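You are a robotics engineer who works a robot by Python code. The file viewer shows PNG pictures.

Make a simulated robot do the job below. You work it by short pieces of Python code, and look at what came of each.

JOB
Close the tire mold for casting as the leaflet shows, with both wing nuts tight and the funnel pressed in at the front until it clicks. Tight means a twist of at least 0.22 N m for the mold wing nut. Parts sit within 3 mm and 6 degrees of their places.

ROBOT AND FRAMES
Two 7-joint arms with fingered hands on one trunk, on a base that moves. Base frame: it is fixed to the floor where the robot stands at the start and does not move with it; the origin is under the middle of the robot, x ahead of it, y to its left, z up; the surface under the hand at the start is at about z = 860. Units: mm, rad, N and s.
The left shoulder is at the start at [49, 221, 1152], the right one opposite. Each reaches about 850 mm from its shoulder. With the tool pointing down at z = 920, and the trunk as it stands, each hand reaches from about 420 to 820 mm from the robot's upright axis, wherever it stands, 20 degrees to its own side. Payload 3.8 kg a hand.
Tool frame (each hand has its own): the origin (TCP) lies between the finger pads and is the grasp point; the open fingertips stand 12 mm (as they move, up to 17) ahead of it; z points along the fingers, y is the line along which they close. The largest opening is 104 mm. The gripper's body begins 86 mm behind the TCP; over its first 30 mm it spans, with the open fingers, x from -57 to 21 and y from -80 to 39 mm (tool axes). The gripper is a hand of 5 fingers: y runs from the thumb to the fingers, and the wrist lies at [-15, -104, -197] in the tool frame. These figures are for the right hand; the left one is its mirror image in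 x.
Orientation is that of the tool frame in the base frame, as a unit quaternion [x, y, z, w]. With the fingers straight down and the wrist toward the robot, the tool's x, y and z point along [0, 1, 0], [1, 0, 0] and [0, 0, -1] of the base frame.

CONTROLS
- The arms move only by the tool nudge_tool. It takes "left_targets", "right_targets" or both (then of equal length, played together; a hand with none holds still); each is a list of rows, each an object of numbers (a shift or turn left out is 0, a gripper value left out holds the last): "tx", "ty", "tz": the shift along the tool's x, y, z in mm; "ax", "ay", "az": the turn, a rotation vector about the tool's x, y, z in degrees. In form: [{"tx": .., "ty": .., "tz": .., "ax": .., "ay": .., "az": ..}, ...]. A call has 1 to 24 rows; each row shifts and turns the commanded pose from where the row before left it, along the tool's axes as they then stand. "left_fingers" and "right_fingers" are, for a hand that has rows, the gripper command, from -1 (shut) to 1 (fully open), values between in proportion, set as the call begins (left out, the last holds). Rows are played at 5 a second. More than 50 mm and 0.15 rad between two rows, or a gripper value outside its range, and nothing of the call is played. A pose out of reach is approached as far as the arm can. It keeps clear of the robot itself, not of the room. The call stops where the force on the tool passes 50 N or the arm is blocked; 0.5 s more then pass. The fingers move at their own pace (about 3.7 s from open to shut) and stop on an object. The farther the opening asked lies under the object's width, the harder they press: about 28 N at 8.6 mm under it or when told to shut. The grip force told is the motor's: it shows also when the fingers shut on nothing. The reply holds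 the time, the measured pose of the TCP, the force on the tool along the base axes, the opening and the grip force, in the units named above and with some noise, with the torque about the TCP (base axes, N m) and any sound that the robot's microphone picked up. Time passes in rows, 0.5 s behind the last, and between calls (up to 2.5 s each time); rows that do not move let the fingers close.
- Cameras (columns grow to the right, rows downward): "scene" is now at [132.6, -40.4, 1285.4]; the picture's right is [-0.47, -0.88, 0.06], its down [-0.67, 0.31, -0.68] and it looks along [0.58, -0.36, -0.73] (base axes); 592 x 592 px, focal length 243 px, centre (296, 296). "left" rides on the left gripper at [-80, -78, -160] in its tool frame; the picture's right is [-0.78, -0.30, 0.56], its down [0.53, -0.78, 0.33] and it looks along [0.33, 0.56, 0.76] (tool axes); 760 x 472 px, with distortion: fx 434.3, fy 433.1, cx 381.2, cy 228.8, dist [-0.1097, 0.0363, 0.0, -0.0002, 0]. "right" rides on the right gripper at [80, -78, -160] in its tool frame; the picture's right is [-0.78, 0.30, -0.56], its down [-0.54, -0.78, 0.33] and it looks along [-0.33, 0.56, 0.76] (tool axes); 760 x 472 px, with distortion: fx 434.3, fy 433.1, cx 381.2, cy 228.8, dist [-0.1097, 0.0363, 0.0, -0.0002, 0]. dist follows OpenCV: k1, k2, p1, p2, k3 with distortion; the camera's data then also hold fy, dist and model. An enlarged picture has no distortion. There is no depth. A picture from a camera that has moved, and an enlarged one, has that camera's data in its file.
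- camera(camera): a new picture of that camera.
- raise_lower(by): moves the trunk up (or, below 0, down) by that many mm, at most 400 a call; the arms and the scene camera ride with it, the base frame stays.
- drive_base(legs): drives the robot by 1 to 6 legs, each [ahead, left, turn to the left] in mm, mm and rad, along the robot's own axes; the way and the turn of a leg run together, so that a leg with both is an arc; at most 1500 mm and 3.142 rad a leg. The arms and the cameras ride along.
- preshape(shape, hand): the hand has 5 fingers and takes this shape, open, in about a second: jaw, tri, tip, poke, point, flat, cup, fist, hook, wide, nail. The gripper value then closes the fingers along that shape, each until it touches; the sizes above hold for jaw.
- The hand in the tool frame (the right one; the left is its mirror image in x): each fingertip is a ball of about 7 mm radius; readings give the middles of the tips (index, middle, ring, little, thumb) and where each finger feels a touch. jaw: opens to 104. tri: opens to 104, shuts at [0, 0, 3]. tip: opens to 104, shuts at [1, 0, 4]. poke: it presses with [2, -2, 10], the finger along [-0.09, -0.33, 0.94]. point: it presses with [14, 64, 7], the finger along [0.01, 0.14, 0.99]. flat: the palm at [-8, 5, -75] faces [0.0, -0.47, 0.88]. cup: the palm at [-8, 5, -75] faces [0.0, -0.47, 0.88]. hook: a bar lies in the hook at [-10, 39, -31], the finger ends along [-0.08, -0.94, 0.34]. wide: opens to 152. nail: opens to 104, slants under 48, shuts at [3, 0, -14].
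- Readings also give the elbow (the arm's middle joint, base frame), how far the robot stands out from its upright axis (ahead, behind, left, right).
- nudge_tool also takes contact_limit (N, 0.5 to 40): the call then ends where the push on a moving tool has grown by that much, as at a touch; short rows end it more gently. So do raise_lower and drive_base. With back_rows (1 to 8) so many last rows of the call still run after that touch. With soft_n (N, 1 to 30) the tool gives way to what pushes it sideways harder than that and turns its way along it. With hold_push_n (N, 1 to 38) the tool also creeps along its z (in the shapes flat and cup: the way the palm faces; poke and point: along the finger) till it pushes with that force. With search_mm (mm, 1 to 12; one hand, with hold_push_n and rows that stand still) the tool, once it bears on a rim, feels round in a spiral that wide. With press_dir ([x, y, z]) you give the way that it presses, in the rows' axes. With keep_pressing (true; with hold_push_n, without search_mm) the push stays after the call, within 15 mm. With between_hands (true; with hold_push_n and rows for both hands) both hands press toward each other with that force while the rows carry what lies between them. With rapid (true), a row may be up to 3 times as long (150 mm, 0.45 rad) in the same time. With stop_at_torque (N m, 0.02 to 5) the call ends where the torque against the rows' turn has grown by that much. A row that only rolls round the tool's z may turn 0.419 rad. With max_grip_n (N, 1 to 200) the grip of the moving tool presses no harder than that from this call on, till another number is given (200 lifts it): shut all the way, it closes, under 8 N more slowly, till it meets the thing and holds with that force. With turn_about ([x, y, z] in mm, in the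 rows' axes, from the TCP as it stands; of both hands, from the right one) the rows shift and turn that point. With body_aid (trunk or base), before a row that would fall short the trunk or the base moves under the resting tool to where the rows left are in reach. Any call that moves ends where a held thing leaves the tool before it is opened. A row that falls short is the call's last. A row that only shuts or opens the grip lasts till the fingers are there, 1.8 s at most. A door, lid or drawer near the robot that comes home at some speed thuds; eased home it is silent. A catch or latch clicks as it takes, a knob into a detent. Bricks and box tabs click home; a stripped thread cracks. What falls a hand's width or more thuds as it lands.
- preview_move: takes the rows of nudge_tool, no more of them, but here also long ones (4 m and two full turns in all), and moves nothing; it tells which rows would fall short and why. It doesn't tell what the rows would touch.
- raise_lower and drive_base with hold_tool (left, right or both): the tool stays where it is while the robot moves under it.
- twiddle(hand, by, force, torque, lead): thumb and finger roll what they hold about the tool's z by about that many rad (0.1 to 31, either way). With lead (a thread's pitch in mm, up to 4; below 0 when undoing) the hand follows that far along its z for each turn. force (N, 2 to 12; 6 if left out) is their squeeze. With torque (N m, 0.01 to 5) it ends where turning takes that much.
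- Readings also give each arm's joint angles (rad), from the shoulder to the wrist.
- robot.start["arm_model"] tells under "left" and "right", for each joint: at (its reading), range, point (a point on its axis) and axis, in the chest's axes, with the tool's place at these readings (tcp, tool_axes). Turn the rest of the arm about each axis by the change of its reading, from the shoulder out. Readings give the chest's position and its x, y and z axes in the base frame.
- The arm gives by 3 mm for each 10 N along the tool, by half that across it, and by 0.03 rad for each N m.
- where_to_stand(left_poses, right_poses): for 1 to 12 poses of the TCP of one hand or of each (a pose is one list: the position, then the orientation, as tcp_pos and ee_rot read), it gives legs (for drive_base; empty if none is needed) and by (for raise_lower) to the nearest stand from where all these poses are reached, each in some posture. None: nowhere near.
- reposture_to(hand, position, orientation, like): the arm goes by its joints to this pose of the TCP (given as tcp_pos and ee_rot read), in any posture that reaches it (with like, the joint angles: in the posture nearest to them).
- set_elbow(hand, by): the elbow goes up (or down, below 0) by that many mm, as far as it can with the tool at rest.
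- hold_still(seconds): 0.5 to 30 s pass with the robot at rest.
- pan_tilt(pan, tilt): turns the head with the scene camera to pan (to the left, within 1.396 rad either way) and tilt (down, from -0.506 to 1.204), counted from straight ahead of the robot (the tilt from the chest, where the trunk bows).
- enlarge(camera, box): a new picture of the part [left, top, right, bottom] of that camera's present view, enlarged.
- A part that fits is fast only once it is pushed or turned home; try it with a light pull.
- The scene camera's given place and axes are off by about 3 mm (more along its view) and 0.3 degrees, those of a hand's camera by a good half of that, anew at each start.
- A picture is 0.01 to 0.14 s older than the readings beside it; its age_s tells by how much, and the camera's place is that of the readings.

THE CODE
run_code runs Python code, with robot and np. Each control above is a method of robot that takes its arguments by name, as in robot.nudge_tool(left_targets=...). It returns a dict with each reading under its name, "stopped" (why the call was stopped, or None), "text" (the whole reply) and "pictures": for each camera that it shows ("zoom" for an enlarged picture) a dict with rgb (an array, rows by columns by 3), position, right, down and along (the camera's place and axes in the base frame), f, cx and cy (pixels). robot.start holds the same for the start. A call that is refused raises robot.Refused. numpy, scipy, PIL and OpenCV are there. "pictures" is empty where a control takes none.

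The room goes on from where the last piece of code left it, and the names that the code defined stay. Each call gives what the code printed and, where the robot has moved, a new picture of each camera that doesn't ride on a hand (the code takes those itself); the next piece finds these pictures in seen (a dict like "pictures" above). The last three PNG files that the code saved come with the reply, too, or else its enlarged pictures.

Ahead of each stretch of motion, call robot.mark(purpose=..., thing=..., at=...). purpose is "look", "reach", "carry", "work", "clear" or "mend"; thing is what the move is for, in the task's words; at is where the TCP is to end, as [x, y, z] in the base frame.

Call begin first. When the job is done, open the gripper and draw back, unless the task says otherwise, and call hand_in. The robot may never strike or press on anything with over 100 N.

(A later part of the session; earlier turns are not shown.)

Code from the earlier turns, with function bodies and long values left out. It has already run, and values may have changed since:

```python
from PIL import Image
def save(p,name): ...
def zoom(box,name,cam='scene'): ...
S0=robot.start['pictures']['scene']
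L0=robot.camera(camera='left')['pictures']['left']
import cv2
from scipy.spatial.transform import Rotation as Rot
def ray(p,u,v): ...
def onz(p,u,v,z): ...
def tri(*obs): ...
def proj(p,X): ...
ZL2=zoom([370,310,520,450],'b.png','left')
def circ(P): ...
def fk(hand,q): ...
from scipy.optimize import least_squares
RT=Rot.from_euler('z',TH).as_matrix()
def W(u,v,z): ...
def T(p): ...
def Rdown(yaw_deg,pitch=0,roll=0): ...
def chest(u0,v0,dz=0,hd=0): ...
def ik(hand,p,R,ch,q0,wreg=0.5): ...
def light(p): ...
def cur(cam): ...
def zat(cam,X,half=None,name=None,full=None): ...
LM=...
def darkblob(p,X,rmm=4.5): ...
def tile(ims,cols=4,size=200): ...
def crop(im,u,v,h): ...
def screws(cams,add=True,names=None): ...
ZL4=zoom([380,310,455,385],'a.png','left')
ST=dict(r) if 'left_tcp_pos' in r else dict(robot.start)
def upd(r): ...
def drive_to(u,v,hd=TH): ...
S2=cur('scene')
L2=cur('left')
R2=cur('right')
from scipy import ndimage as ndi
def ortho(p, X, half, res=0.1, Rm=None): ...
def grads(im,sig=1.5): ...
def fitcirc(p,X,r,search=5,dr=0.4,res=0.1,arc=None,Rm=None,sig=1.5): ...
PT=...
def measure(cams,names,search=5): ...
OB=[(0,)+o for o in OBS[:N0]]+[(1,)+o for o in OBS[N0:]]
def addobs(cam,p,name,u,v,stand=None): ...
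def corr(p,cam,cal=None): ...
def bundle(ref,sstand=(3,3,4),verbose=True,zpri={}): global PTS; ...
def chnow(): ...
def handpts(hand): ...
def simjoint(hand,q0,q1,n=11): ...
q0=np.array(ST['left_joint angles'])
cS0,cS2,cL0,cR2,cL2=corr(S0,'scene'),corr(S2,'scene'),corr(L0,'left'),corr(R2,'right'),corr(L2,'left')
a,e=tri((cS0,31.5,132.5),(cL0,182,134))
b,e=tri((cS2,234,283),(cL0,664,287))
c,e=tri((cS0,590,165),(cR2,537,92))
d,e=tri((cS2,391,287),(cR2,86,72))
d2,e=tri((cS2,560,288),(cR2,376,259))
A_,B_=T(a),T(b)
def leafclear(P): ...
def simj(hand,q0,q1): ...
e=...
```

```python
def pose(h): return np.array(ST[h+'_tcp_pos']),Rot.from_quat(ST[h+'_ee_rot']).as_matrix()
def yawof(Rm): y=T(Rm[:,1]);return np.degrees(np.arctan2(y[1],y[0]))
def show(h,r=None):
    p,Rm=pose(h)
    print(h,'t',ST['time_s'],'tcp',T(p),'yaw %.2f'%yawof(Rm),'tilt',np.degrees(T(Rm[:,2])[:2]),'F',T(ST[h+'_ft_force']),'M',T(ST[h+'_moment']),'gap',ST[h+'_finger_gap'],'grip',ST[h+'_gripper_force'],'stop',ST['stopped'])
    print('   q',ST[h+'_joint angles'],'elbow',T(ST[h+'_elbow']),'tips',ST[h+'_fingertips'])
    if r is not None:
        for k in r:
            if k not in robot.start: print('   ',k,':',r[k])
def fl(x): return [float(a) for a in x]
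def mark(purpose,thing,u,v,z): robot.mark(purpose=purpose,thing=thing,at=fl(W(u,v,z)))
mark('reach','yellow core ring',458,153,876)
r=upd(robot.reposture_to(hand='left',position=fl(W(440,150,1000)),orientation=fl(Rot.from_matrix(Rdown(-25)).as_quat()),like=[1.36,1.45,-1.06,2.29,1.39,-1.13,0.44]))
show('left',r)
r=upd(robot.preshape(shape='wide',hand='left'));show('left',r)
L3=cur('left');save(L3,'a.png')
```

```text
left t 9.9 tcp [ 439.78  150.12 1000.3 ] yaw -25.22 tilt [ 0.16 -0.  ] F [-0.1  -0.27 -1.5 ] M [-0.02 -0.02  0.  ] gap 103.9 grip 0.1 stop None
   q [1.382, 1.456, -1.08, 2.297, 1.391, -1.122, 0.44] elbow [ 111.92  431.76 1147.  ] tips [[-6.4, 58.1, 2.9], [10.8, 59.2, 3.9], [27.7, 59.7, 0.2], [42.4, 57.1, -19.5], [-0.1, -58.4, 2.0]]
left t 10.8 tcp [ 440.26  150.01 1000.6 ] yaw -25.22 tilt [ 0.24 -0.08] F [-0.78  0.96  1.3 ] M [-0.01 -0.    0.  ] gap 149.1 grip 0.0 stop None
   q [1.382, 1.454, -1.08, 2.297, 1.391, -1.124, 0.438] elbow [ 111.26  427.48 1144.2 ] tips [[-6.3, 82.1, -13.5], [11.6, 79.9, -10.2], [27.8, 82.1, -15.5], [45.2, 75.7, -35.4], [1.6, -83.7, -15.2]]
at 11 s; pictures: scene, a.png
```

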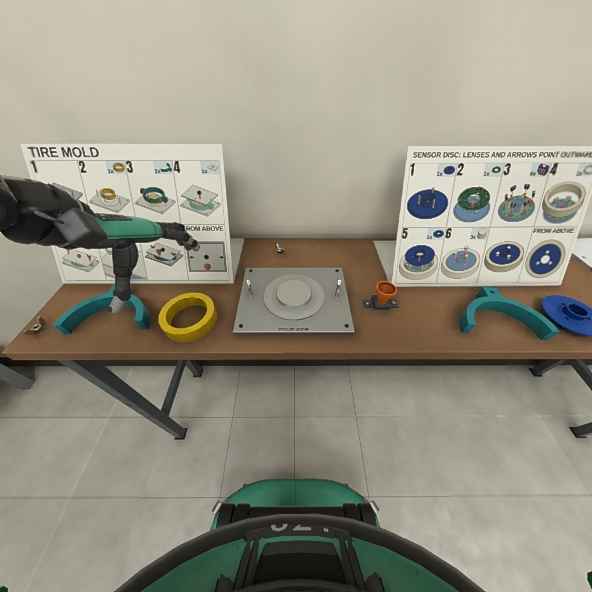

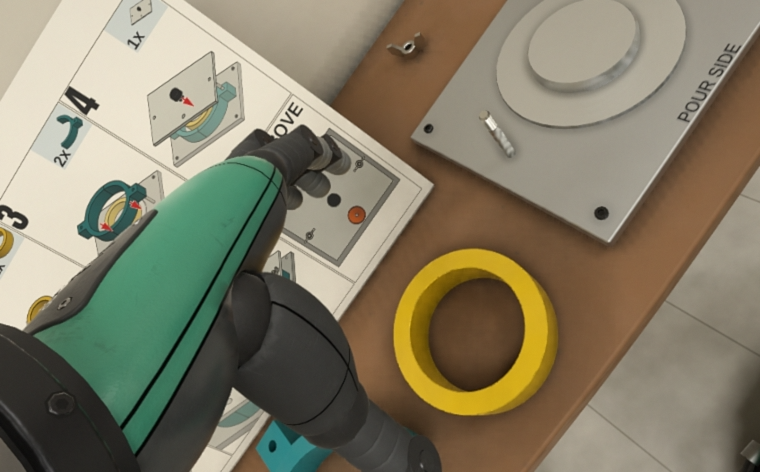

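```python
for n,X in PTS.items():
    if n in LM: LM[n]=X.copy()
    else: PT[n]=(X.copy(),PT[n][1])
PT['nutF']=(PT['nutF'][0],8.4);PT['nutL']=(W(432,462,867.2),8.4)
def screws(cams,add=True,names=None):
    out=[]
    for cam in cams:
        full=cur(cam)
        for n,X in LM.items():
            if names and n not in names: continue
            if (X-full['position'])@full['along']<30: continue
            p=zat(cam,X,full=corr(full,cam))
            if p is None: continue
            r=darkblob(corr(p,cam),X)
            if r is None: continue
            im=p['rgb'].copy();cv2.drawContours(im,[r[2]],-1,(255,0,0),1);c=crop(im,r[0],r[1],int(max(70,np.ptp(r[2][:,0,0]))))
            c=cv2.resize(c,(200,200));cv2.putText(c,cam+n,(2,12),0,0.45,(255,255,0),1);out.append(c)
            Y=onz(corr(p,cam),r[0],r[1],X[2]);print(cam,n,T(Y),'d',T(Y-X)[:2])
            if add: addobs(cam,p,n,r[0],r[1])
    if out: Image.fromarray(tile(out)).save('s2.png')
def measure(cams,names,search=4):
    out=[];res={}
    for cam in cams:
        full=corr(cur(cam),cam)
        for n in names:
            X,r=PT[n]
            d=(X-full['position'])@full['along']
            if d<30: continue
            half=max(24 if cam=='scene' else 38,int((r+8)*full['f']/d*1.25))
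            p=zat(cam,X,half=half,full=full)
            if p is None: continue
            pc=corr(p,cam)
            Xc,rr,sc,v=fitcirc(pc,X,r,search=search,res=0.1 if r<25 else 0.2,dr=0.4 if r>3.5 else 0.2)
            v=cv2.resize(v,(200,200),interpolation=cv2.INTER_AREA);cv2.putText(v,cam+' '+n,(2,12),0,0.45,(255,255,0),1);out.append(v)
            print(cam,n,T(Xc),'r',round(rr,2),'sc',round(sc,2),'d',T(Xc-X)[:2]);res[cam,n]=(p,proj(pc,Xc)[0],Xc)
    if out: Image.fromarray(tile(out,5)).save('s.png')
    return res
def keep(M,skip=()):
    for (cam,n),(p,uv,X) in M.items():
        if n not in skip and (cam,n) not in skip: addobs(cam,p,n,*uv)
screws(['left']);M=measure(['left'],['sL','yel','boss','disc','holeL','nutF'])
```

```text
left BL [604.93  39.51 869.8 ] d [0.4  0.26]
left FL [434.13  38.82 870.76] d [0.71 0.28]
left sL [519.27  28.22 925.41] r 2.95 sc 3.47 d [0.65 0.27]
left yel [458.32 153.41 886.19] r 41.5 sc 5.97 d [0.45 0.35]
left boss [520.27 -71.37 881.54] r 39.1 sc 3.46 d [ 0.45 -0.15]
left disc [520.28 -71.32 871.48] r 69.9 sc 3.92 d [ 0.5 -0.1]
left holeL [524.82 328.71 890.02] r 4.6 sc 5.32 d [0.25 0.42]
left nutF [699.08 -30.34 867.22] r 8.6 sc 4.06 d [0.28 0.5 ]
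at 11 s; pictures: s2.png, s.png
```

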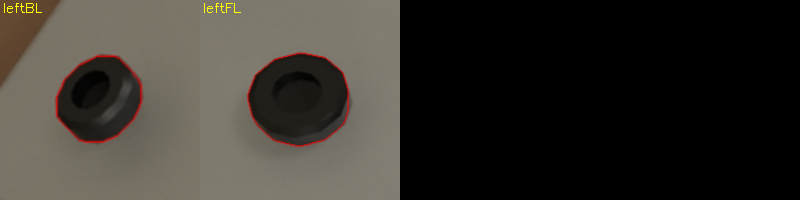

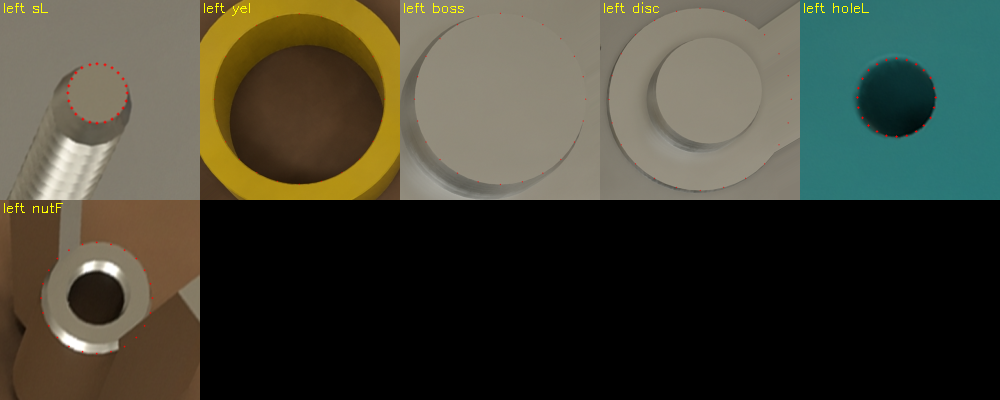

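```python
keep(M);bundle(1,verbose=False)
def syncpts():
    for n,X in PTS.items():
        if n in LM: LM[n]=X.copy()
        else: PT[n]=(X.copy(),PT[n][1])
syncpts();print({n:T(PT[n][0]) for n in ('yel','boss','disc','sL','sR')})
from scipy.spatial.transform import Slerp
from scipy.interpolate import PchipInterpolator
def rows_from(poses):
    rows=[]
    for (p0,R0_),(p1,R1) in zip(poses[:-1],poses[1:]):
        t=R0_.T@(p1-p0);a=np.degrees(Rot.from_matrix(R0_.T@R1).as_rotvec())
        rows.append(dict(zip(('tx','ty','tz','ax','ay','az'),[round(float(x),3) for x in (*t,*a)])))
    return rows
def path(h,wps,step=35,astep=7,n=None,start=None,ease=True):
    # smooth path through waypoints [(pos,R)], eased at both ends
    P=[start or pose(h)]+list(wps)
    L=[max(np.linalg.norm(b[0]-a[0])/step,np.degrees(Rot.from_matrix(a[1].T@b[1]).magnitude())/astep,1e-3) for a,b in zip(P[:-1],P[1:])]
    s=np.r_[0,np.cumsum(L)]
    f=PchipInterpolator(s,np.array([T(p[0]) for p in P]));sl=Slerp(s,Rot.from_matrix([p[1] for p in P]))
    if n is None: n=int(np.ceil(s[-1]))+(1 if ease and s[-1]>1 else 0)
    w=np.ones(n)
    if ease and n>=3: w[0]=w[-1]=0.5
    t=np.clip(np.r_[0,np.cumsum(w)]/w.sum()*s[-1],0,s[-1])
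    return rows_from([(RT@f(x),sl(x).as_matrix()) for x in t])
def go(h,wps,fingers=None,step=35,astep=7,n=None,extra=0,start=None,**kw):
    rows=path(h,wps,step,astep,n,start)+[{'tz':0}]*extra
    a={h+'_targets':rows}
    if fingers is not None: a[h+'_fingers']=fingers
    r=upd(robot.nudge_tool(**a,**kw));show(h,r);return r
def prev(h,wps,**kw):
    r=robot.preview_move(**{h+'_targets':path(h,wps,**kw)});print(r['text']);return r
def grip(h,val,n=1,**kw):
    r=upd(robot.nudge_tool(**{h+'_targets':[{'tz':0}]*n,h+'_fingers':val},**kw));show(h,r);return r
Ry=Rdown(-25);Y=PT['yel'][0]
g=np.array([Y[0],Y[1],876.])-Ry@[3.5,0,0]
wps=[(g+[0,0,55],Ry),(g,Ry)]
prev('left',wps)
r=go('left',wps,fingers=0.78,step=28)
save(cur('left'),'a.png')
```

```text
{'yel': array([458.3 , 152.99, 886.19]), 'boss': array([519.98, -71.5 , 881.85]), 'disc': array([519.98, -71.48, 871.76]), 'sL': array([519.01,  27.78, 925.54]), 'sR': array([ 520.17, -170.7 ,  925.19])}
every row is in reach
left fingertips at the last pose, as now bent (base frame): [[525.0, -122.0, 888.0], [538.0, -111.0, 886.0], [551.0, -100.0, 890.0], [560.0, -85.0, 911.0], [423.0, 9.0, 891.0]]
left t 12.6 tcp [456.31 149.41 876.1 ] yaw -24.61 tilt [-0.32 -0.16] F [-0.01 -0.45  0.5 ] M [ 0.01 -0.    0.  ] gap 135.4 grip 0.2 stop None
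   q [1.143, 1.389, -1.232, 2.213, 1.066, -0.869, 0.508] elbow [ 123.7   424.66 1116.8 ] tips [[-5.8, 74.2, -6.8], [10.6, 75.1, -6.0], [27.8, 76.2, -9.9], [43.1, 69.4, -29.9], [0.2, -74.1, -7.1]]
    left joints allow a turn about the tool's z of : [3.491, -2.269]
at 13 s; pictures: scene, a.png
```

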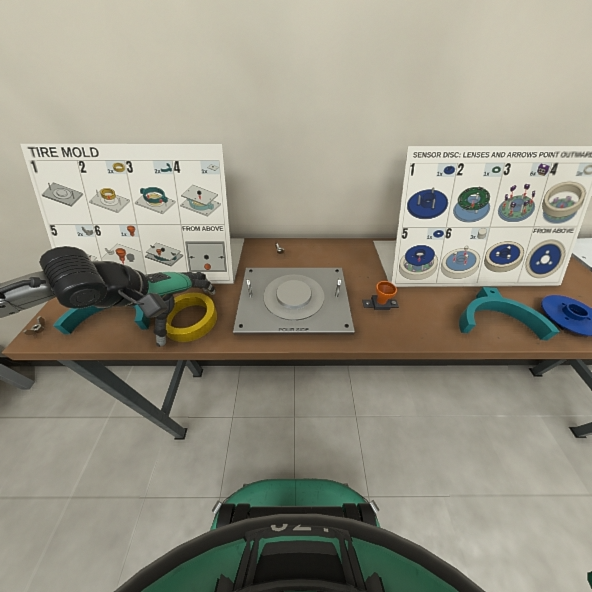

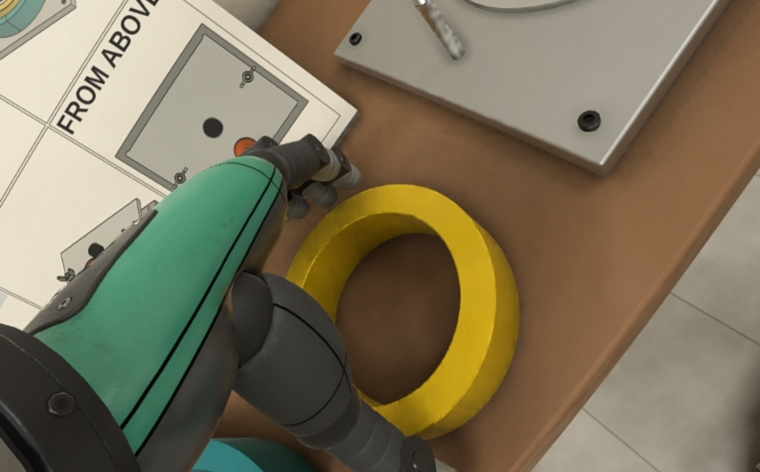

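```python
screws(['left']);M=measure(['left'],['yel']);keep(M)
r=grip('left',-1,max_grip_n=18);print(r['text'])
save(cur('left'),'a.png')
```

```text
left BL [606.69  37.36 869.91] d [ 1.82 -1.71]
left FL [434.54  37.18 870.7 ] d [ 0.64 -1.25]
left yel [458.9  151.99 886.19] r 41.6 sc 4.28 d [ 0.6 -1. ]
left t 14.9 tcp [454.26 151.22 877.9 ] yaw -24.71 tilt [-0.41  0.08] F [-0.43  0.68  5.7 ] M [ 0.11  0.23 -0.04] gap 107.1 grip 17.8 stop None
   q [1.147, 1.389, -1.229, 2.215, 1.075, -0.881, 0.506] elbow [ 123.7   424.66 1116.8 ] tips [[-6.5, 60.6, 2.1], [11.3, 54.1, 3.6], [27.0, 50.9, -0.1], [42.2, 49.4, -15.2], [-1.2, -65.2, -1.2]]
    left_mean force : [-0.09, -0.02, 1.68]
    left_touch : [[-6.0, 50.2, -11.8], [9.8, 49.4, 4.7], [24.2, 46.7, 0.0], None, [0.1, -59.1, -11.1]]
    right_mean force : [-0.11, 0.03, 0.06]
    left joints allow a turn about the tool's z of : [3.491, -2.269]
time_s: 14.9
left_tcp_pos: [475.7, -54.1, 877.9]
left_ee_rot: [0.938, 0.345, -0.002, -0.003]
left_ft_force: [-0.1, 0.8, 5.7]
left_mean force: [-0.09, -0.02, 1.68]
left_moment: [0.2, 0.16, -0.04]
left_finger_gap: 107.1
left_gripper_force: 17.8
left_shape: wide
left_fingertips: [[-6.5, 60.6, 2.1], [11.3, 54.1, 3.6], [27.0, 50.9, -0.1], [42.2, 49.4, -15.2], [-1.2, -65.2, -1.2]]
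left_touch: [[-6.0, 50.2, -11.8], [9.8, 49.4, 4.7], [24.2, 46.7, 0.0], -, [0.1, -59.1, -11.1]]
left_joint angles: [1.147, 1.389, -1.229, 2.215, 1.075, -0.881, 0.506]
left_elbow: [291.0, 333.1, 1116.8]
right_tcp_pos: [57.7, -681.5, 1180.9]
right_ee_rot: [0.843, 0.539, 0.0, 0.0]
right_ft_force: [-0.2, 0.0, 0.4]
right_mean force: [-0.11, 0.03, 0.06]
right_moment: [0.01, -0.03, -0.01]
right_finger_gap: 103.6
right_gripper_force: 0.0
right_shape: jaw
right_fingertips: [[5.9, 58.0, 2.6], [-11.0, 59.7, 4.3], [-27.7, 59.5, 0.1], [-43.2, 56.9, -18.7], [0.4, -58.9, 1.3]]
right_joint angles: [0.215, 1.276, 0.972, 1.836, 1.415, -1.998, 0.021]
right_elbow: [-178.6, -563.8, 1092.5]
left joints allow a turn about the tool's z of: [3.491, -2.269]
trunk travel left (down, up): [-230.0, 227.0]
robot x, y, heading: [-27.7, -72.6, -0.432]
stands out: [529.0, 365.0, 573.0, 578.0]
chest position: [-22.8, -76.7, 1156.5]
chest axes: [[0.8994, -0.4156, -0.1354], [0.4194, 0.9078, 0.0002], [0.1228, -0.0569, 0.9908]]
head pan, tilt: [-0.002, 0.7]
at 15 s; pictures: scene, s2.png, s.png, a.png
```

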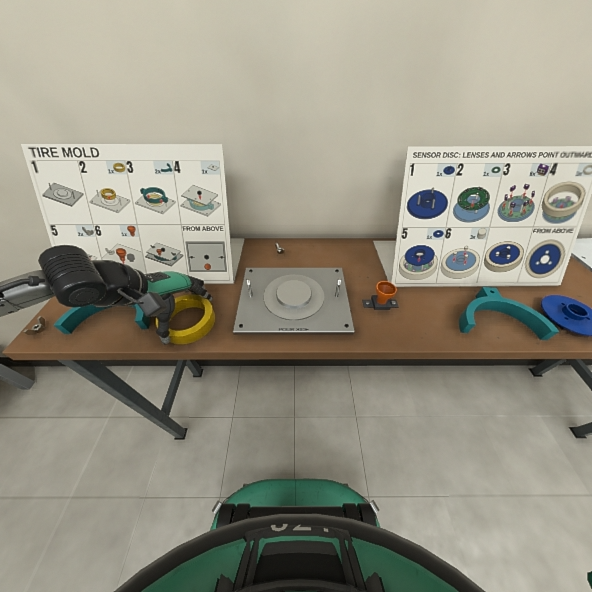

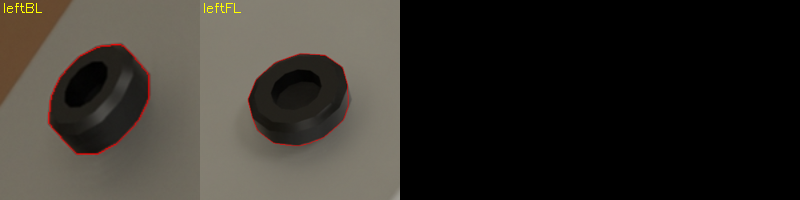

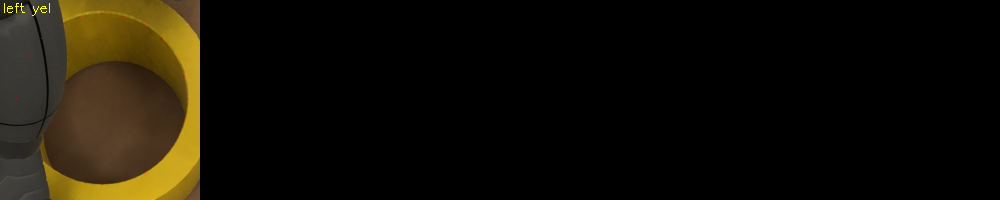

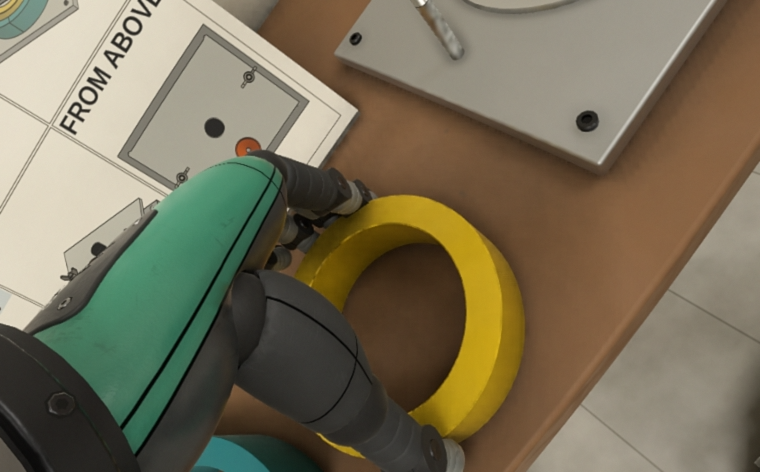

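```python
B=PT['boss'][0]
mark('carry','yellow core ring',520,-71.5,890)
p0,_=pose('left')
off=Ry@[2.5,-4,0]
tgt=np.array([B[0],B[1],912.])-off
wps=[(p0+W(3,-5,60),Ry),(W(485,60,972),Ry),(tgt+W(-2,8,55),Ry),(tgt,Ry)]
prev('left',wps,step=30)
r=go('left',wps,step=30)
save(cur('left'),'a.png');zoom([240,250,350,340],'b.png');
```

```text
every row is in reach
left fingertips at the last pose, as now bent (base frame): [[477.0, -340.0, 908.0], [486.0, -325.0, 906.0], [496.0, -312.0, 910.0], [506.0, -301.0, 925.0], [400.0, -241.0, 910.0]]
left t 18.0 tcp [523.11 -76.68 910.2 ] yaw -24.75 tilt [-0.08 -0.08] F [ 0.18  0.08 -0.8 ] M [ 0.   -0.01  0.  ] gap 106.3 grip 18.1 stop None
   q [1.326, 0.572, -1.278, 1.866, 0.822, -1.279, 0.82] elbow [ 295.4   276.36 1064.  ] tips [[-6.7, 59.3, 2.1], [11.4, 55.5, 3.7], [27.5, 51.2, 1.0], [42.6, 49.0, -15.0], [-0.7, -63.7, 0.4]]
    left_touch : [[-5.6, 51.0, -12.2], [10.7, 51.5, 4.1], [23.9, 47.1, 0.9], None, [-0.6, -58.0, -8.6]]
    left joints allow a turn about the tool's z of : [2.618, -2.618]
at 18 s; pictures: scene, a.png, b.png
```

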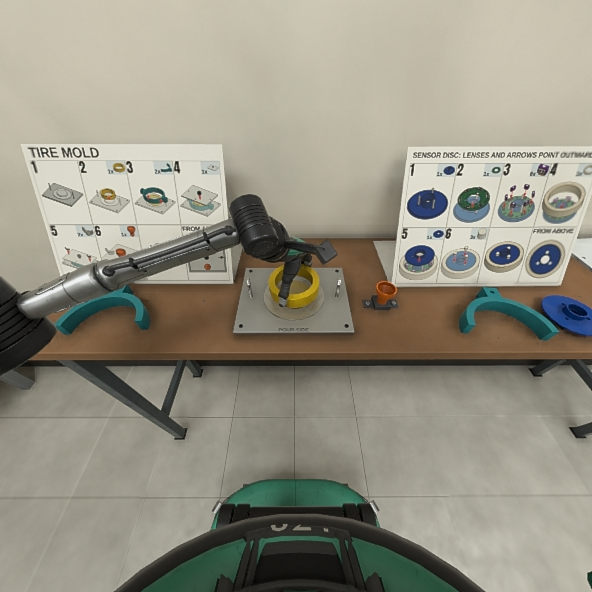

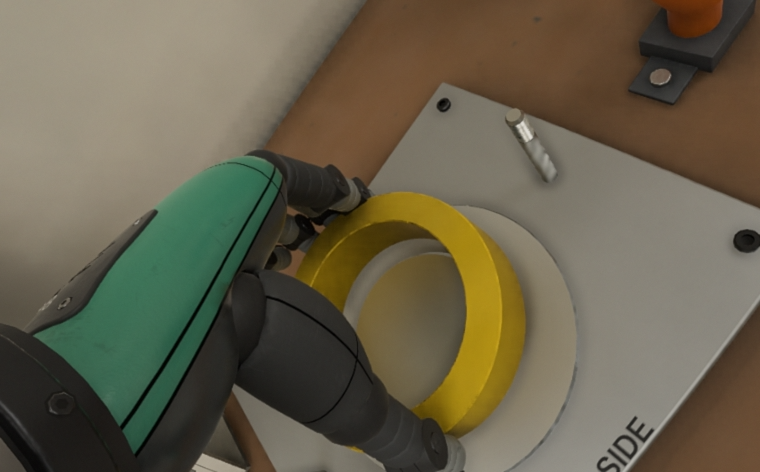

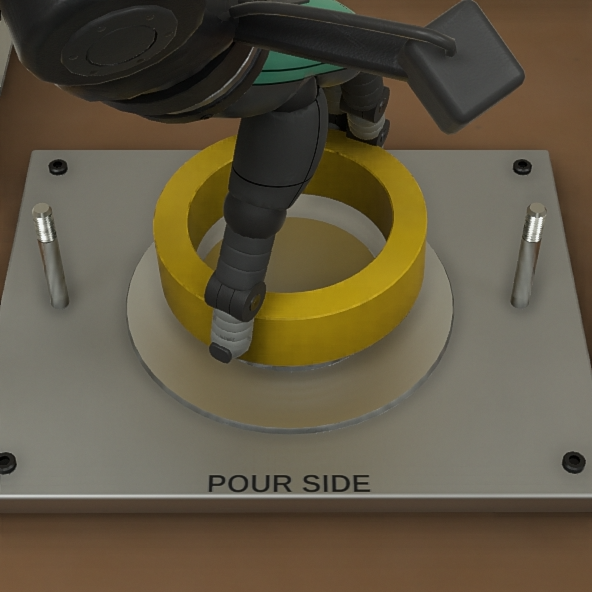

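```python
def arcpts(r,z,a0=0,a1=360,c=(0,0),n=None):
    n=n or max(16,int(np.radians(a1-a0)*r/2.0))
    t=np.radians(np.linspace(a0,a1,n,endpoint=False)+(a1-a0)/n/2)
    return np.c_[c[0]+r*np.cos(t),c[1]+r*np.sin(t),np.full(n,z),-np.sin(t),np.cos(t),np.zeros(n)]
def linepts(a,b,n=None):
    a,b=np.array(a,float),np.array(b,float);L=np.linalg.norm(b-a);n=n or max(4,int(L/2))
    t=(np.arange(n)+0.5)/n;return np.c_[a+np.outer(t,b-a),np.tile((b-a)/L,(n,1))]
def fitmodel(pics,model,X,Rm,searches=(4,2,1,0.6),mask=None,prior=(5,5,5,0.05,0.05,0.1),out='f.png',sig=1.2):
    # pics: corrected pictures; model Nx6 (point, tangent); mask(rgb)->bool image near which edges count
    X=np.array(X,float);X00=X.copy();R00=Rm.copy();G=[grads(p['rgb'],sig) for p in pics]
    MK=[ndi.binary_dilation(mask(p['rgb']),iterations=3) if mask else None for p in pics]
    x=np.zeros(6)
    def P_(x): 
        Rn=Rot.from_rotvec(x[3:]).as_matrix()@R00;return X00+x[:3],Rn
    for s in searches:
        Xc,Rc=P_(x);data=[]
        for p,(gx,gy),mk in zip(pics,G,MK):
            Pw=model[:,:3]@Rc.T+Xc;uv=proj(p,Pw);t=proj(p,Pw+0.1*model[:,3:]@Rc.T)-uv;t/=np.linalg.norm(t,axis=1)[:,None];nn=np.c_[-t[:,1],t[:,0]]
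            sc=p['f']/((Pw-p['position'])@p['along']);H,Wd=gx.shape[:2]
            ks=np.linspace(-1,1,41)[None,:]*(s*sc)[:,None]
            xs=uv[:,:1]+ks*nn[:,:1]-0.5;ys=uv[:,1:]+ks*nn[:,1:]-0.5;g=0
            for k in range(3):
                a=ndi.map_coordinates(gx[...,k],[ys,xs],order=1);b=ndi.map_coordinates(gy[...,k],[ys,xs],order=1)
                g=g+np.maximum(np.abs(a*nn[:,:1]+b*nn[:,1:])-1.5*np.abs(a*t[:,:1]+b*t[:,1:]),0)
            if mk is not None: g=g*ndi.map_coordinates(mk.astype(float),[ys,xs],order=0)
            i=g.argmax(1);ar=np.arange(len(i));ok=(g[ar,i]>3)&(i>0)&(i<40)&(uv[:,0]>3)&(uv[:,0]<Wd-3)&(uv[:,1]>3)&(uv[:,1]<H-3)
            data.append((p,ok,(uv+ks[ar,i][:,None]*nn)[ok],nn[ok],sc[ok]))
        def f(x):
            Xc,Rc=P_(x);r=[((proj(p,model[ok,:3]@Rc.T+Xc)-q)*nn).sum(1)/sc for p,ok,q,nn,sc in data]
            return np.r_[np.concatenate(r),0.2*x/np.array(prior)]
        so=least_squares(f,x,loss='cauchy',f_scale=max(0.1,s/6),x_scale=[1,1,1,.02,.02,.02]);x=so.x
    Xc,Rc=P_(x);ims=[]
    for p,ok,q,nn,sc in data:
        im=p['rgb'].copy();uv=proj(p,model[:,:3]@Rc.T+Xc);e=np.full(len(uv),9.);e[ok]=np.abs(((uv[ok]-q)*nn).sum(1)/sc)
        for (u,v),ee in zip(uv,e):
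            if abs(u)<5000 and abs(v)<5000: cv2.circle(im,(int(u),int(v)),1,(0,255,0) if ee<0.25 else (255,0,0),-1)
        ims.append(cv2.resize(im,(int(im.shape[1]*592/im.shape[0]),592)));print(' inliers',(e<0.25).sum(),'of',len(e),end=';')
    Image.fromarray(np.hstack(ims)).save(out)
    Rt=RT.T@Rc;print('\n pos',T(Xc),'yaw %.2f'%np.degrees(np.arctan2(Rt[1,0],Rt[0,0])),'tilt',np.degrees(Rt[:2,2]))
    return Xc,Rc
def zc(cam,X,rad):
    full=corr(cur(cam),cam);d=(X-full['position'])@full['along']
    return corr(zat(cam,X,half=max(24 if cam=='scene' else 38,int(rad*full['f']/d)),full=full),cam)
def hsvmask(h0,h1,s0=90):
    def m(rgb):
        h=cv2.cvtColor(rgb,cv2.COLOR_RGB2HSV);return (h[...,0]>=h0)&(h[...,0]<=h1)&(h[...,1]>s0)&(h[...,2]>40)
    return m
def refresh(): upd(robot.camera(camera='scene'))
refresh();show('left')
screws(['left','scene']);M=measure(['left'],['sR','disc']);keep(M)
ring=np.vstack([arcpts(41.6,0),arcpts(55.2,0),arcpts(41.6,-28,-70,110),arcpts(55.2,-28,130,270)])
X0=np.array([B[0],B[1],920.])
Xr,Rr=fitmodel([zc('left',X0,75),zc('scene',X0,75)],ring,X0,RT,mask=hsvmask(18,32,150))
print('offset to boss',T(B-Xr))
```

```text
left t 18.0 tcp [523.11 -76.68 910.2 ] yaw -24.75 tilt [-0.08 -0.08] F [ 0.18  0.08 -0.8 ] M [ 0.   -0.01  0.  ] gap 106.3 grip 18.1 stop None
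   q [1.326, 0.572, -1.278, 1.866, 0.822, -1.279, 0.82] elbow [ 295.4   276.36 1064.  ] tips [[-6.7, 59.3, 2.1], [11.4, 55.5, 3.7], [27.5, 51.2, 1.0], [42.6, 49.0, -15.0], [-0.7, -63.7, 0.4]]
left BR [ 606.13 -183.49  869.85] d [ 0.53 -1.99]
left FR [ 434.37 -184.11  870.04] d [-0.71 -2.19]
scene BL [604.87  39.11 869.91] d [-0.01  0.04]
scene BR [ 605.57 -181.51  869.85] d [-0.04 -0.01]
scene FR [ 434.98 -182.01  870.04] d [-0.09 -0.08]
scene FL [433.82  38.36 870.7 ] d [-0.07 -0.08]
left sR [ 520.1  -172.75  925.19] r 3.0 sc 4.82 d [-0.08 -2.05]
left disc [519.68 -72.68 871.76] r 70.3 sc 1.96 d [-0.3 -1.2]
 inliers 56 of 435; inliers 277 of 435;
 pos [521.42 -71.69 918.97] yaw -0.06 tilt [-1.07  1.88]
offset to boss [ -1.44   0.19 -37.13]
at 18 s; pictures: s2.png, s.png, f.png
```

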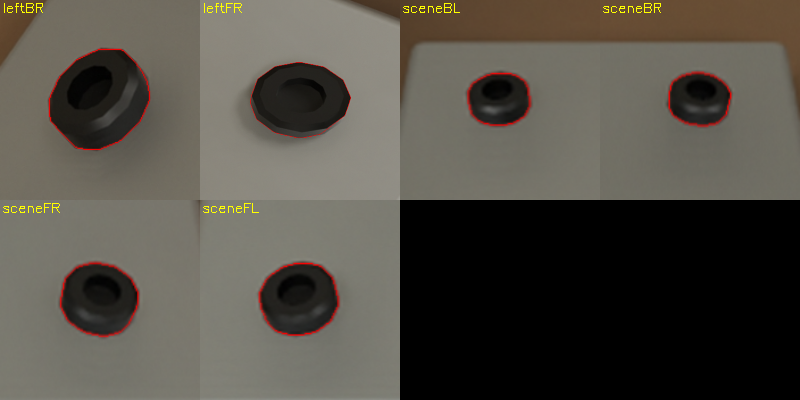

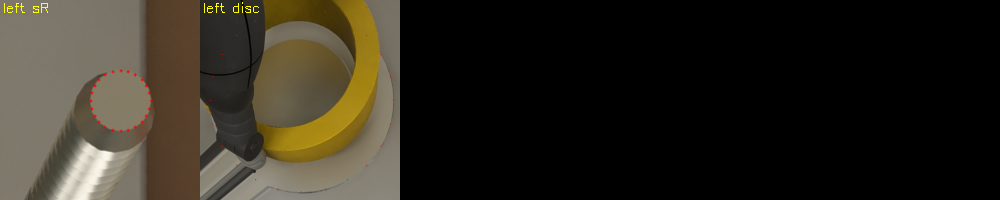

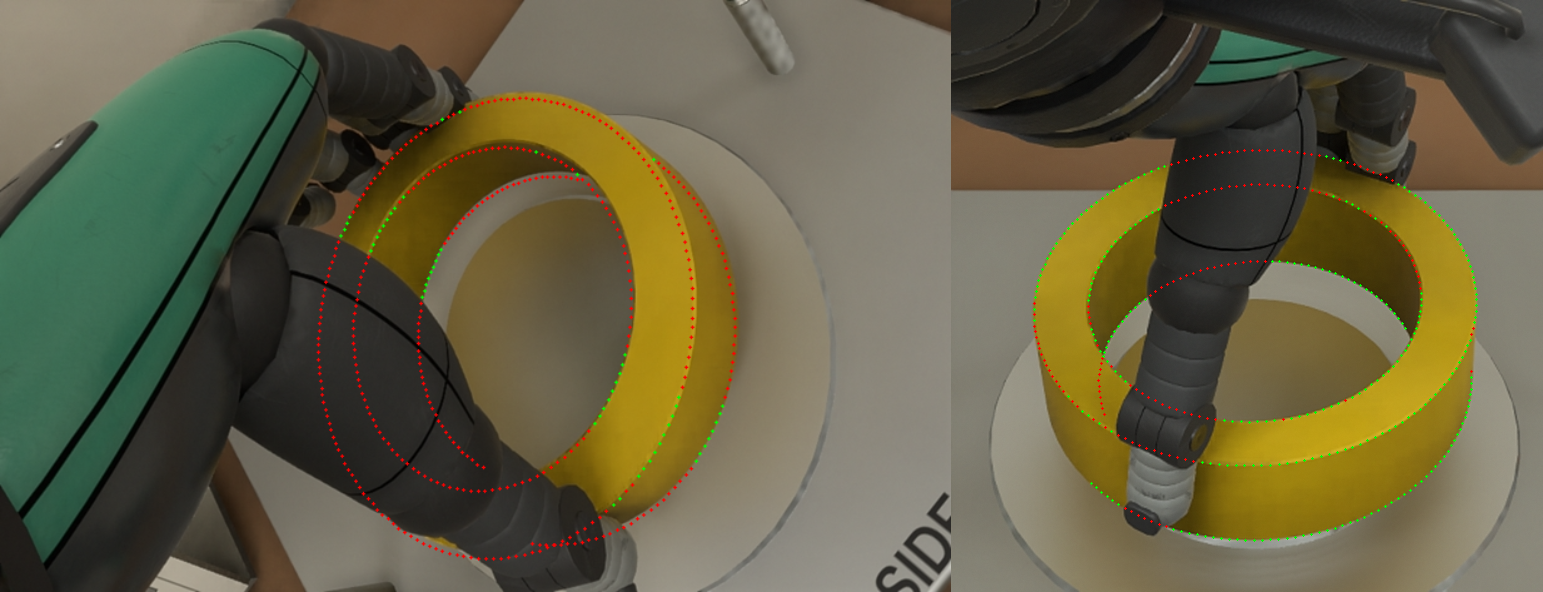

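```python
rc=robot.camera(camera='left');print([k for k in rc]);pc_=rc['pictures']['left']
p_,R_=pose('left');print(R_.T@(pc_['position']-p_), (R_.T@np.c_[pc_['right'],pc_['down'],pc_['along']]).T)
Rs=Rot.from_quat(robot.start['left_ee_rot']).as_matrix();print(Rs.T@(L0['position']-robot.start['left_tcp_pos']))
# drop the hand-camera observations of this and the last pose from the global set
print(len(OB),[(o[1],o[3]) for o in OB[-14:]])
ANCH={'left':(np.zeros(3),np.zeros(3)),'right':(np.zeros(3),np.zeros(3)),'scene':(np.zeros(3),np.zeros(3))}
def anch(p,a):
    q=dict(p);q['position']=p['position']+a[0];Rr_=Rot.from_rotvec(a[1]).as_matrix()
    for k in('right','down','along'): q[k]=Rr_@p[k]
    return q
def anchor(cam,names,search=4):
    full=corr(cur(cam),cam);obs=[];out=[]
    for n in names:
        X=LM[n] if n in LM else PT[n][0]
        if (X-full['position'])@full['along']<30: continue
        p=zat(cam,X,full=full)
        if p is None: continue
        p=corr(p,cam)
        if n in LM:
            r=darkblob(p,X)
            if r is None: continue
            uv=np.array(r[:2]);im=p['rgb'].copy();cv2.drawContours(im,[r[2]],-1,(255,0,0),1);v=crop(im,r[0],r[1],int(max(70,np.ptp(r[2][:,0,0]))))
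        else:
            Xc,rr,sc,v=fitcirc(p,X,PT[n][1],search=search,dr=0.2)
            if sc<2: continue
            uv=proj(p,Xc)[0]
        v=cv2.resize(v,(200,200));cv2.putText(v,cam+n,(2,12),0,0.45,(255,255,0),1);out.append(v);obs.append((n,p,X,uv))
    def f(x):
        r=[(proj(anch(p,(x[:3],x[3:]*1e-3)),X)[0]-uv)*((X-p['position'])@p['along'])/p['f']/0.15 for n,p,X,uv in obs]
        return np.r_[np.concatenate(r),x[:3]/1.5,x[3:]/2.5]
    if not obs: print('no marks');ANCH[cam]=(np.zeros(3),np.zeros(3));return
    s=least_squares(f,np.zeros(6),loss='soft_l1',f_scale=2);ANCH[cam]=(s.x[:3],s.x[3:]*1e-3)
    print('anchor',cam,[o[0] for o in obs],T(s.x[:3]),T(s.x[3:]),'res',s.fun[:-6]*0.15)
    Image.fromarray(tile(out,6,150)).save('s_%s.png'%cam)
def zc(cam,X,rad):
    full=corr(cur(cam),cam);d=(X-full['position'])@full['along']
    return anch(corr(zat(cam,X,half=max(24 if cam=='scene' else 38,int(rad*full['f']/d)),full=full),cam),ANCH[cam])
anchor('left',['BR','FR','sR','h1'])
Xr,Rr=fitmodel([zc('left',X0,75),zc('scene',X0,75)],ring,X0,RT,mask=hsvmask(18,32,150))
print('bottom centre',T(Xr-28*Rr[:,2]),'boss',T(B))
```

```text
['stopped', 'text', 'taken', 'pictures']
[ -80.52  -78.36 -161.2 ] [[-0.77 -0.3   0.56]
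 [ 0.54 -0.78  0.33]
 [ 0.34  0.56  0.76]]
[ -80.4  -78.4 -160.4]
70 [('left', 'disc'), ('left', 'holeL'), ('left', 'nutF'), ('left', 'BL'), ('left', 'FL'), ('left', 'yel'), ('left', 'BR'), ('left', 'FR'), ('scene', 'BL'), ('scene', 'BR'), ('scene', 'FR'), ('scene', 'FL'), ('left', 'sR'), ('left', 'disc')]
anchor left ['BR', 'FR', 'sR', 'h1'] [ 1.08  1.85 -1.03] [-0.58  1.23 -1.3 ] res [ 0.04  0.1  -0.12  0.09 -0.01 -0.02  0.07 -0.17]
 inliers 237 of 435; inliers 245 of 435;
 pos [522.59 -71.8  917.88] yaw -0.13 tilt [-1.21  1.74]
bottom centre [523.18 -72.65 889.9 ] boss [519.98 -71.5  881.85]
at 18 s; pictures: s_left.png, f.png
```

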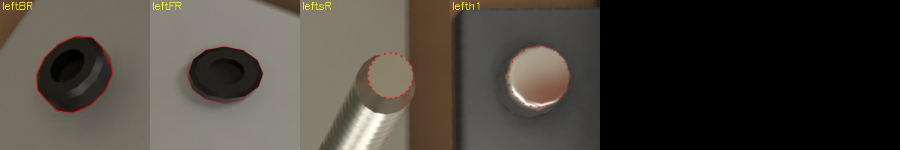

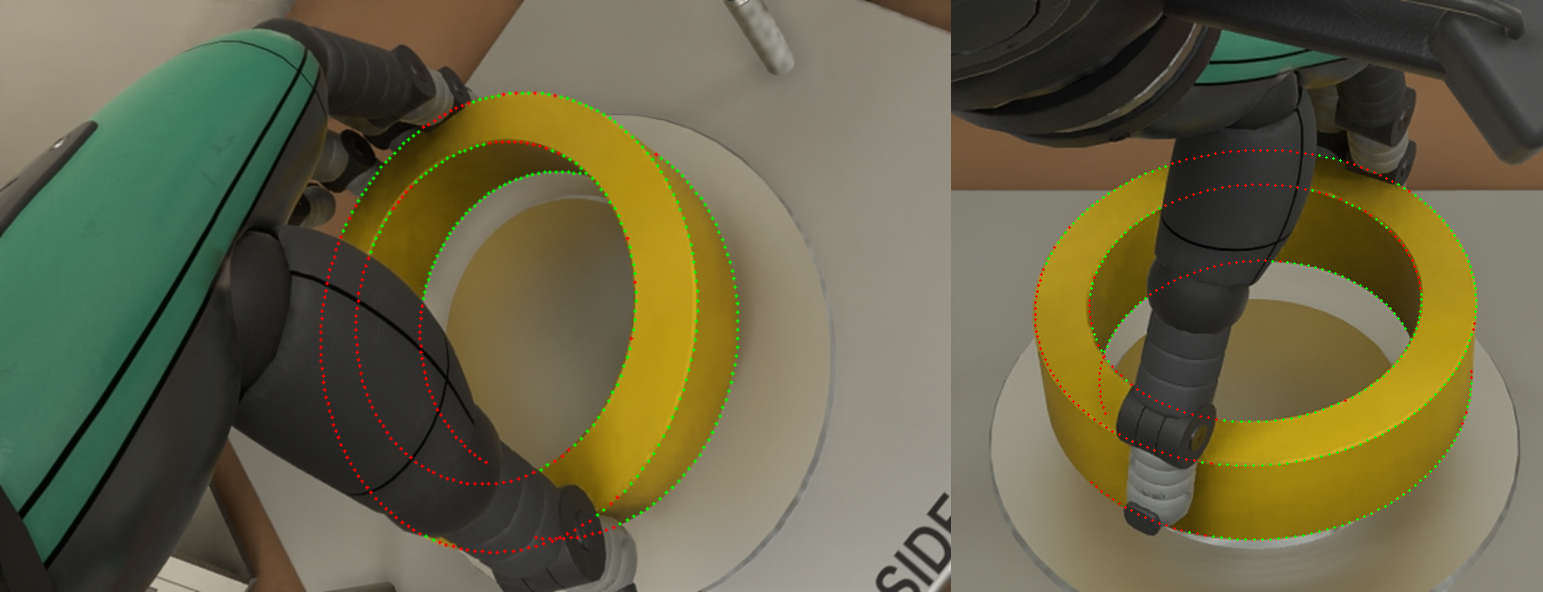

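```python
OB=OB[:59]+OB[64:68]
def toolfor(h,X,Ro,X2,R2_):
    p,Rm=pose(h);D=R2_@Ro.T;return X2+D@(p-X),D@Rm
Xb=Xr-28*Rr[:,2]
w1=toolfor('left',Xb,Rr,np.array([B[0],B[1],885.]),RT);w2=toolfor('left',Xb,Rr,np.array([B[0],B[1],869.]),RT)
r=go('left',[w1,w2],step=2.5,astep=1,contact_limit=5)
anchor('left',['BR','FR','sR','h1'])
X0=np.array([B[0],B[1],900.])
Xr,Rr=fitmodel([zc('left',X0,75),zc('scene',X0,75)],ring,X0,RT,mask=hsvmask(18,32,150))
```

```text
left t 20.6 tcp [521.95 -76.56 893.5 ] yaw -24.59 tilt [-0.49  1.46] F [-0.09 -0.04  1.8 ] M [ 0.   -0.08  0.01] gap 107.5 grip 18.0 stop stopped in row 10 (left hand): the force on the tool changed by as much as was asked; the commanded pose now lies on the row's line, as far along as the tool got
   q [1.307, 0.555, -1.3, 1.848, 0.792, -1.283, 0.822] elbow [ 296.35  271.95 1056.3 ] tips [[-6.2, 58.3, 3.3], [11.0, 54.3, 4.1], [27.5, 51.2, 1.0], [42.6, 49.0, -15.0], [-1.5, -64.8, -1.6]]
    left_touch : [[-6.2, 48.8, -12.4], [9.8, 50.6, 4.1], [23.4, 45.2, 1.2], None, [-0.6, -59.2, -10.1]]
    left joints allow a turn about the tool's z of : [2.443, -2.793]
    stopped in row 10 (left hand) : the force on the tool changed by as much as was asked; the commanded pose now lies on the row's line, as far along as the tool got
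anchor left ['BR', 'FR', 'sR', 'h1'] [ 0.96  0.2  -1.3 ] [-0.47  1.09 -1.52] res [ 0.04  0.1  -0.11  0.08  0.02 -0.05  0.05 -0.14]
 inliers 205 of 435; inliers 224 of 435;
 pos [519.63 -71.73 900.81] yaw -0.04 tilt [-0.33  0.12]
at 21 s; pictures: scene, s_left.png, f.png
```

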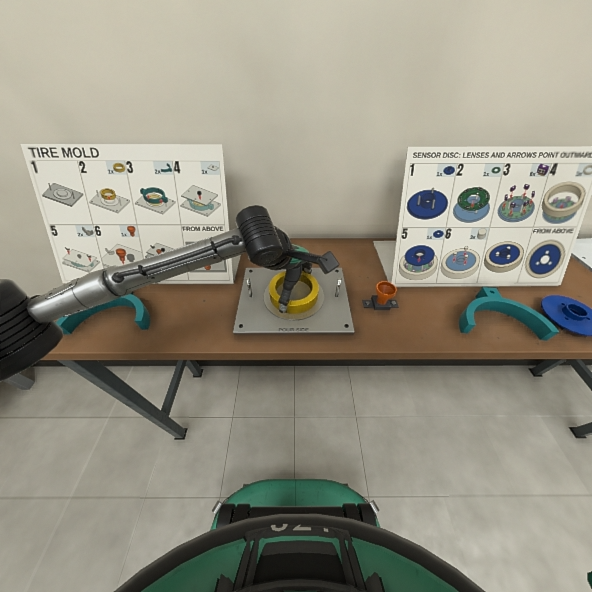

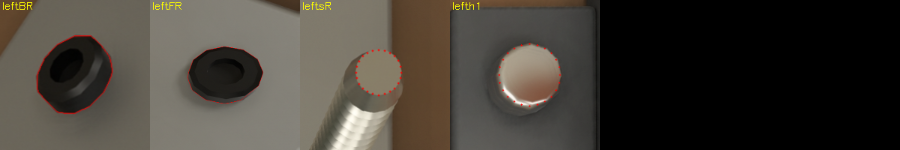

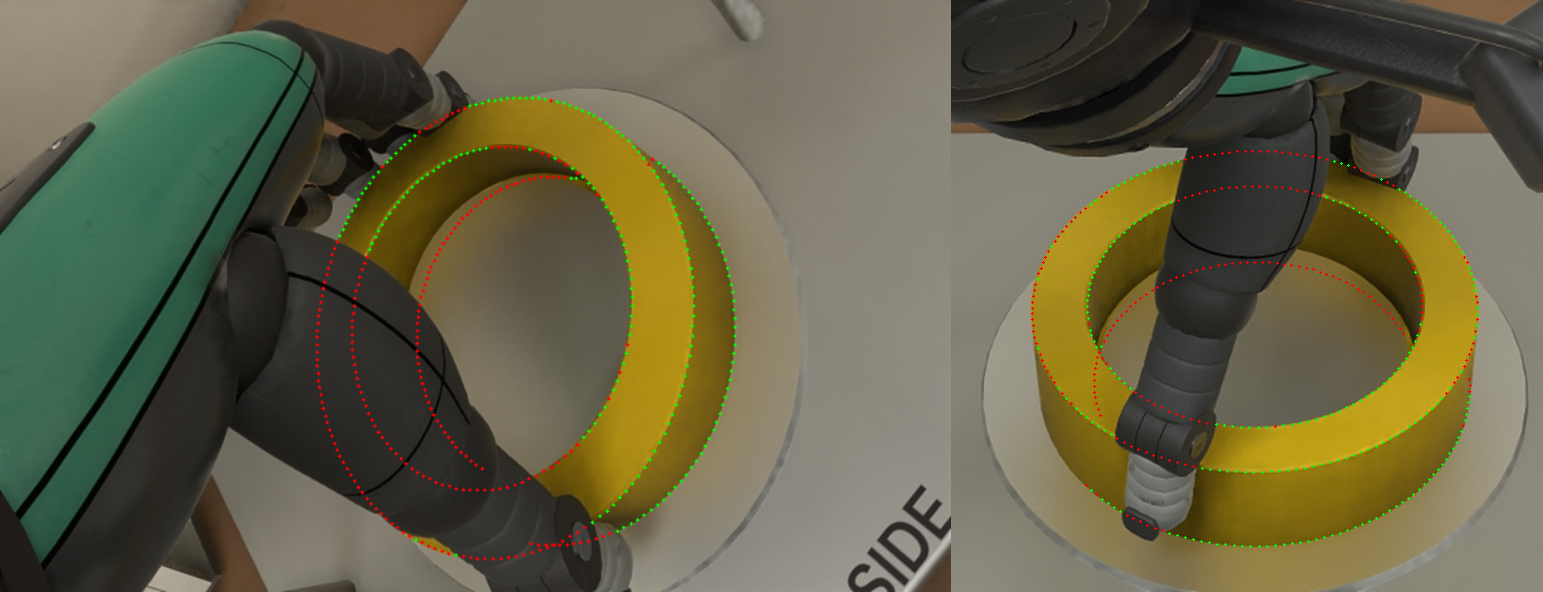

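```python
def halfmodel(ri=70.3,ro=84.2,rh=99.1,w=14.8,e=14.0,hr=4.6):
    a=np.degrees(np.arcsin(w/ro));j=np.sqrt(ro**2-w**2)-rh;c=(-rh,0)
    return np.vstack([arcpts(hr,0,n=24),arcpts(ri,0,-89,89,c),arcpts(ro,0,a+1,89,c),arcpts(ro,0,-89,-a-1,c),linepts((j,w,0),(e,w,0)),linepts((j,-w,0),(e,-w,0)),linepts((e,-w,0),(e,w,0)),linepts((-rh+0.4,ri,0),(-rh+0.4,ro,0)),linepts((-rh+0.4,-ri,0),(-rh+0.4,-ro,0))])
HM=halfmodel();tealm=hsvmask(80,100,100)
def Rz(d): return RT@Rot.from_euler('z',d,degrees=True).as_matrix()
Xh,Rh=fitmodel([corr(ZL2,'left'),corr(ZL4,'left')],HM,PT['holeL'][0],Rz(5),mask=tealm,prior=(5,5,0.01,1e-4,1e-4,0.1))
mark('clear','yellow core ring',522,-76,950)
r=grip('left',0.68)
p0,R0_=pose('left')
mark('reach','left half ring (its lug)',523.5,328,880)
Rg=Rdown(-85);gh=PT['holeL'][0]-Rg@[1,0,0];gh[2]=880
wps=[(p0+[0,0,60],Rdown(-25)),(W(500,120,985),Rdown(-55)),(gh+W(-12,0,75),Rg)]
prev('left',wps,step=40)
r=go('left',wps,step=40)
r=upd(robot.preshape(shape='tri',hand='left'));show('left',r)
save(cur('left'),'a.png')
```

```text
inliers 162 of 303; inliers 122 of 303;
 pos [526.41 327.46 889.94] yaw 4.53 tilt [-0. -0.]
left t 22.1 tcp [521.99 -76.65 893.2 ] yaw -24.70 tilt [-0.98  1.62] F [-0.13  0.27  0.  ] M [ 0.02 -0.    0.02] gap 127.9 grip 0.0 stop None
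   q [1.307, 0.553, -1.299, 1.843, 0.803, -1.285, 0.817] elbow [ 297.28  273.27 1056.7 ] tips [[-6.4, 69.5, -4.1], [10.6, 70.7, -2.4], [27.1, 72.0, -7.0], [42.2, 62.9, -24.5], [-0.1, -71.3, -5.3]]
    left_mean force : [0.08, 0.01, 0.48]
    right_mean force : [-0.22, 0.19, 0.1]
    left joints allow a turn about the tool's z of : [2.443, -2.793]
every row is in reach
left fingertips at the last pose, as now bent (base frame): [[574.0, 18.0, 959.0], [590.0, 11.0, 958.0], [604.0, 5.0, 962.0], [621.0, 8.0, 979.0], [628.0, 149.0, 961.0]]
Traceback (most recent call last):
  File "code29", line 14, in <module>
    r=go('left',wps,step=40)
  File "code23", line 30, in go
    r=upd(robot.nudge_tool(**a,**kw));show(h,r);return r
          ~~~~~~~~~~~~~~~~^^^^^^^^^^
Refused: row 6 steps farther than a row can; nothing moved
at 22 s; pictures: scene, f.png
```

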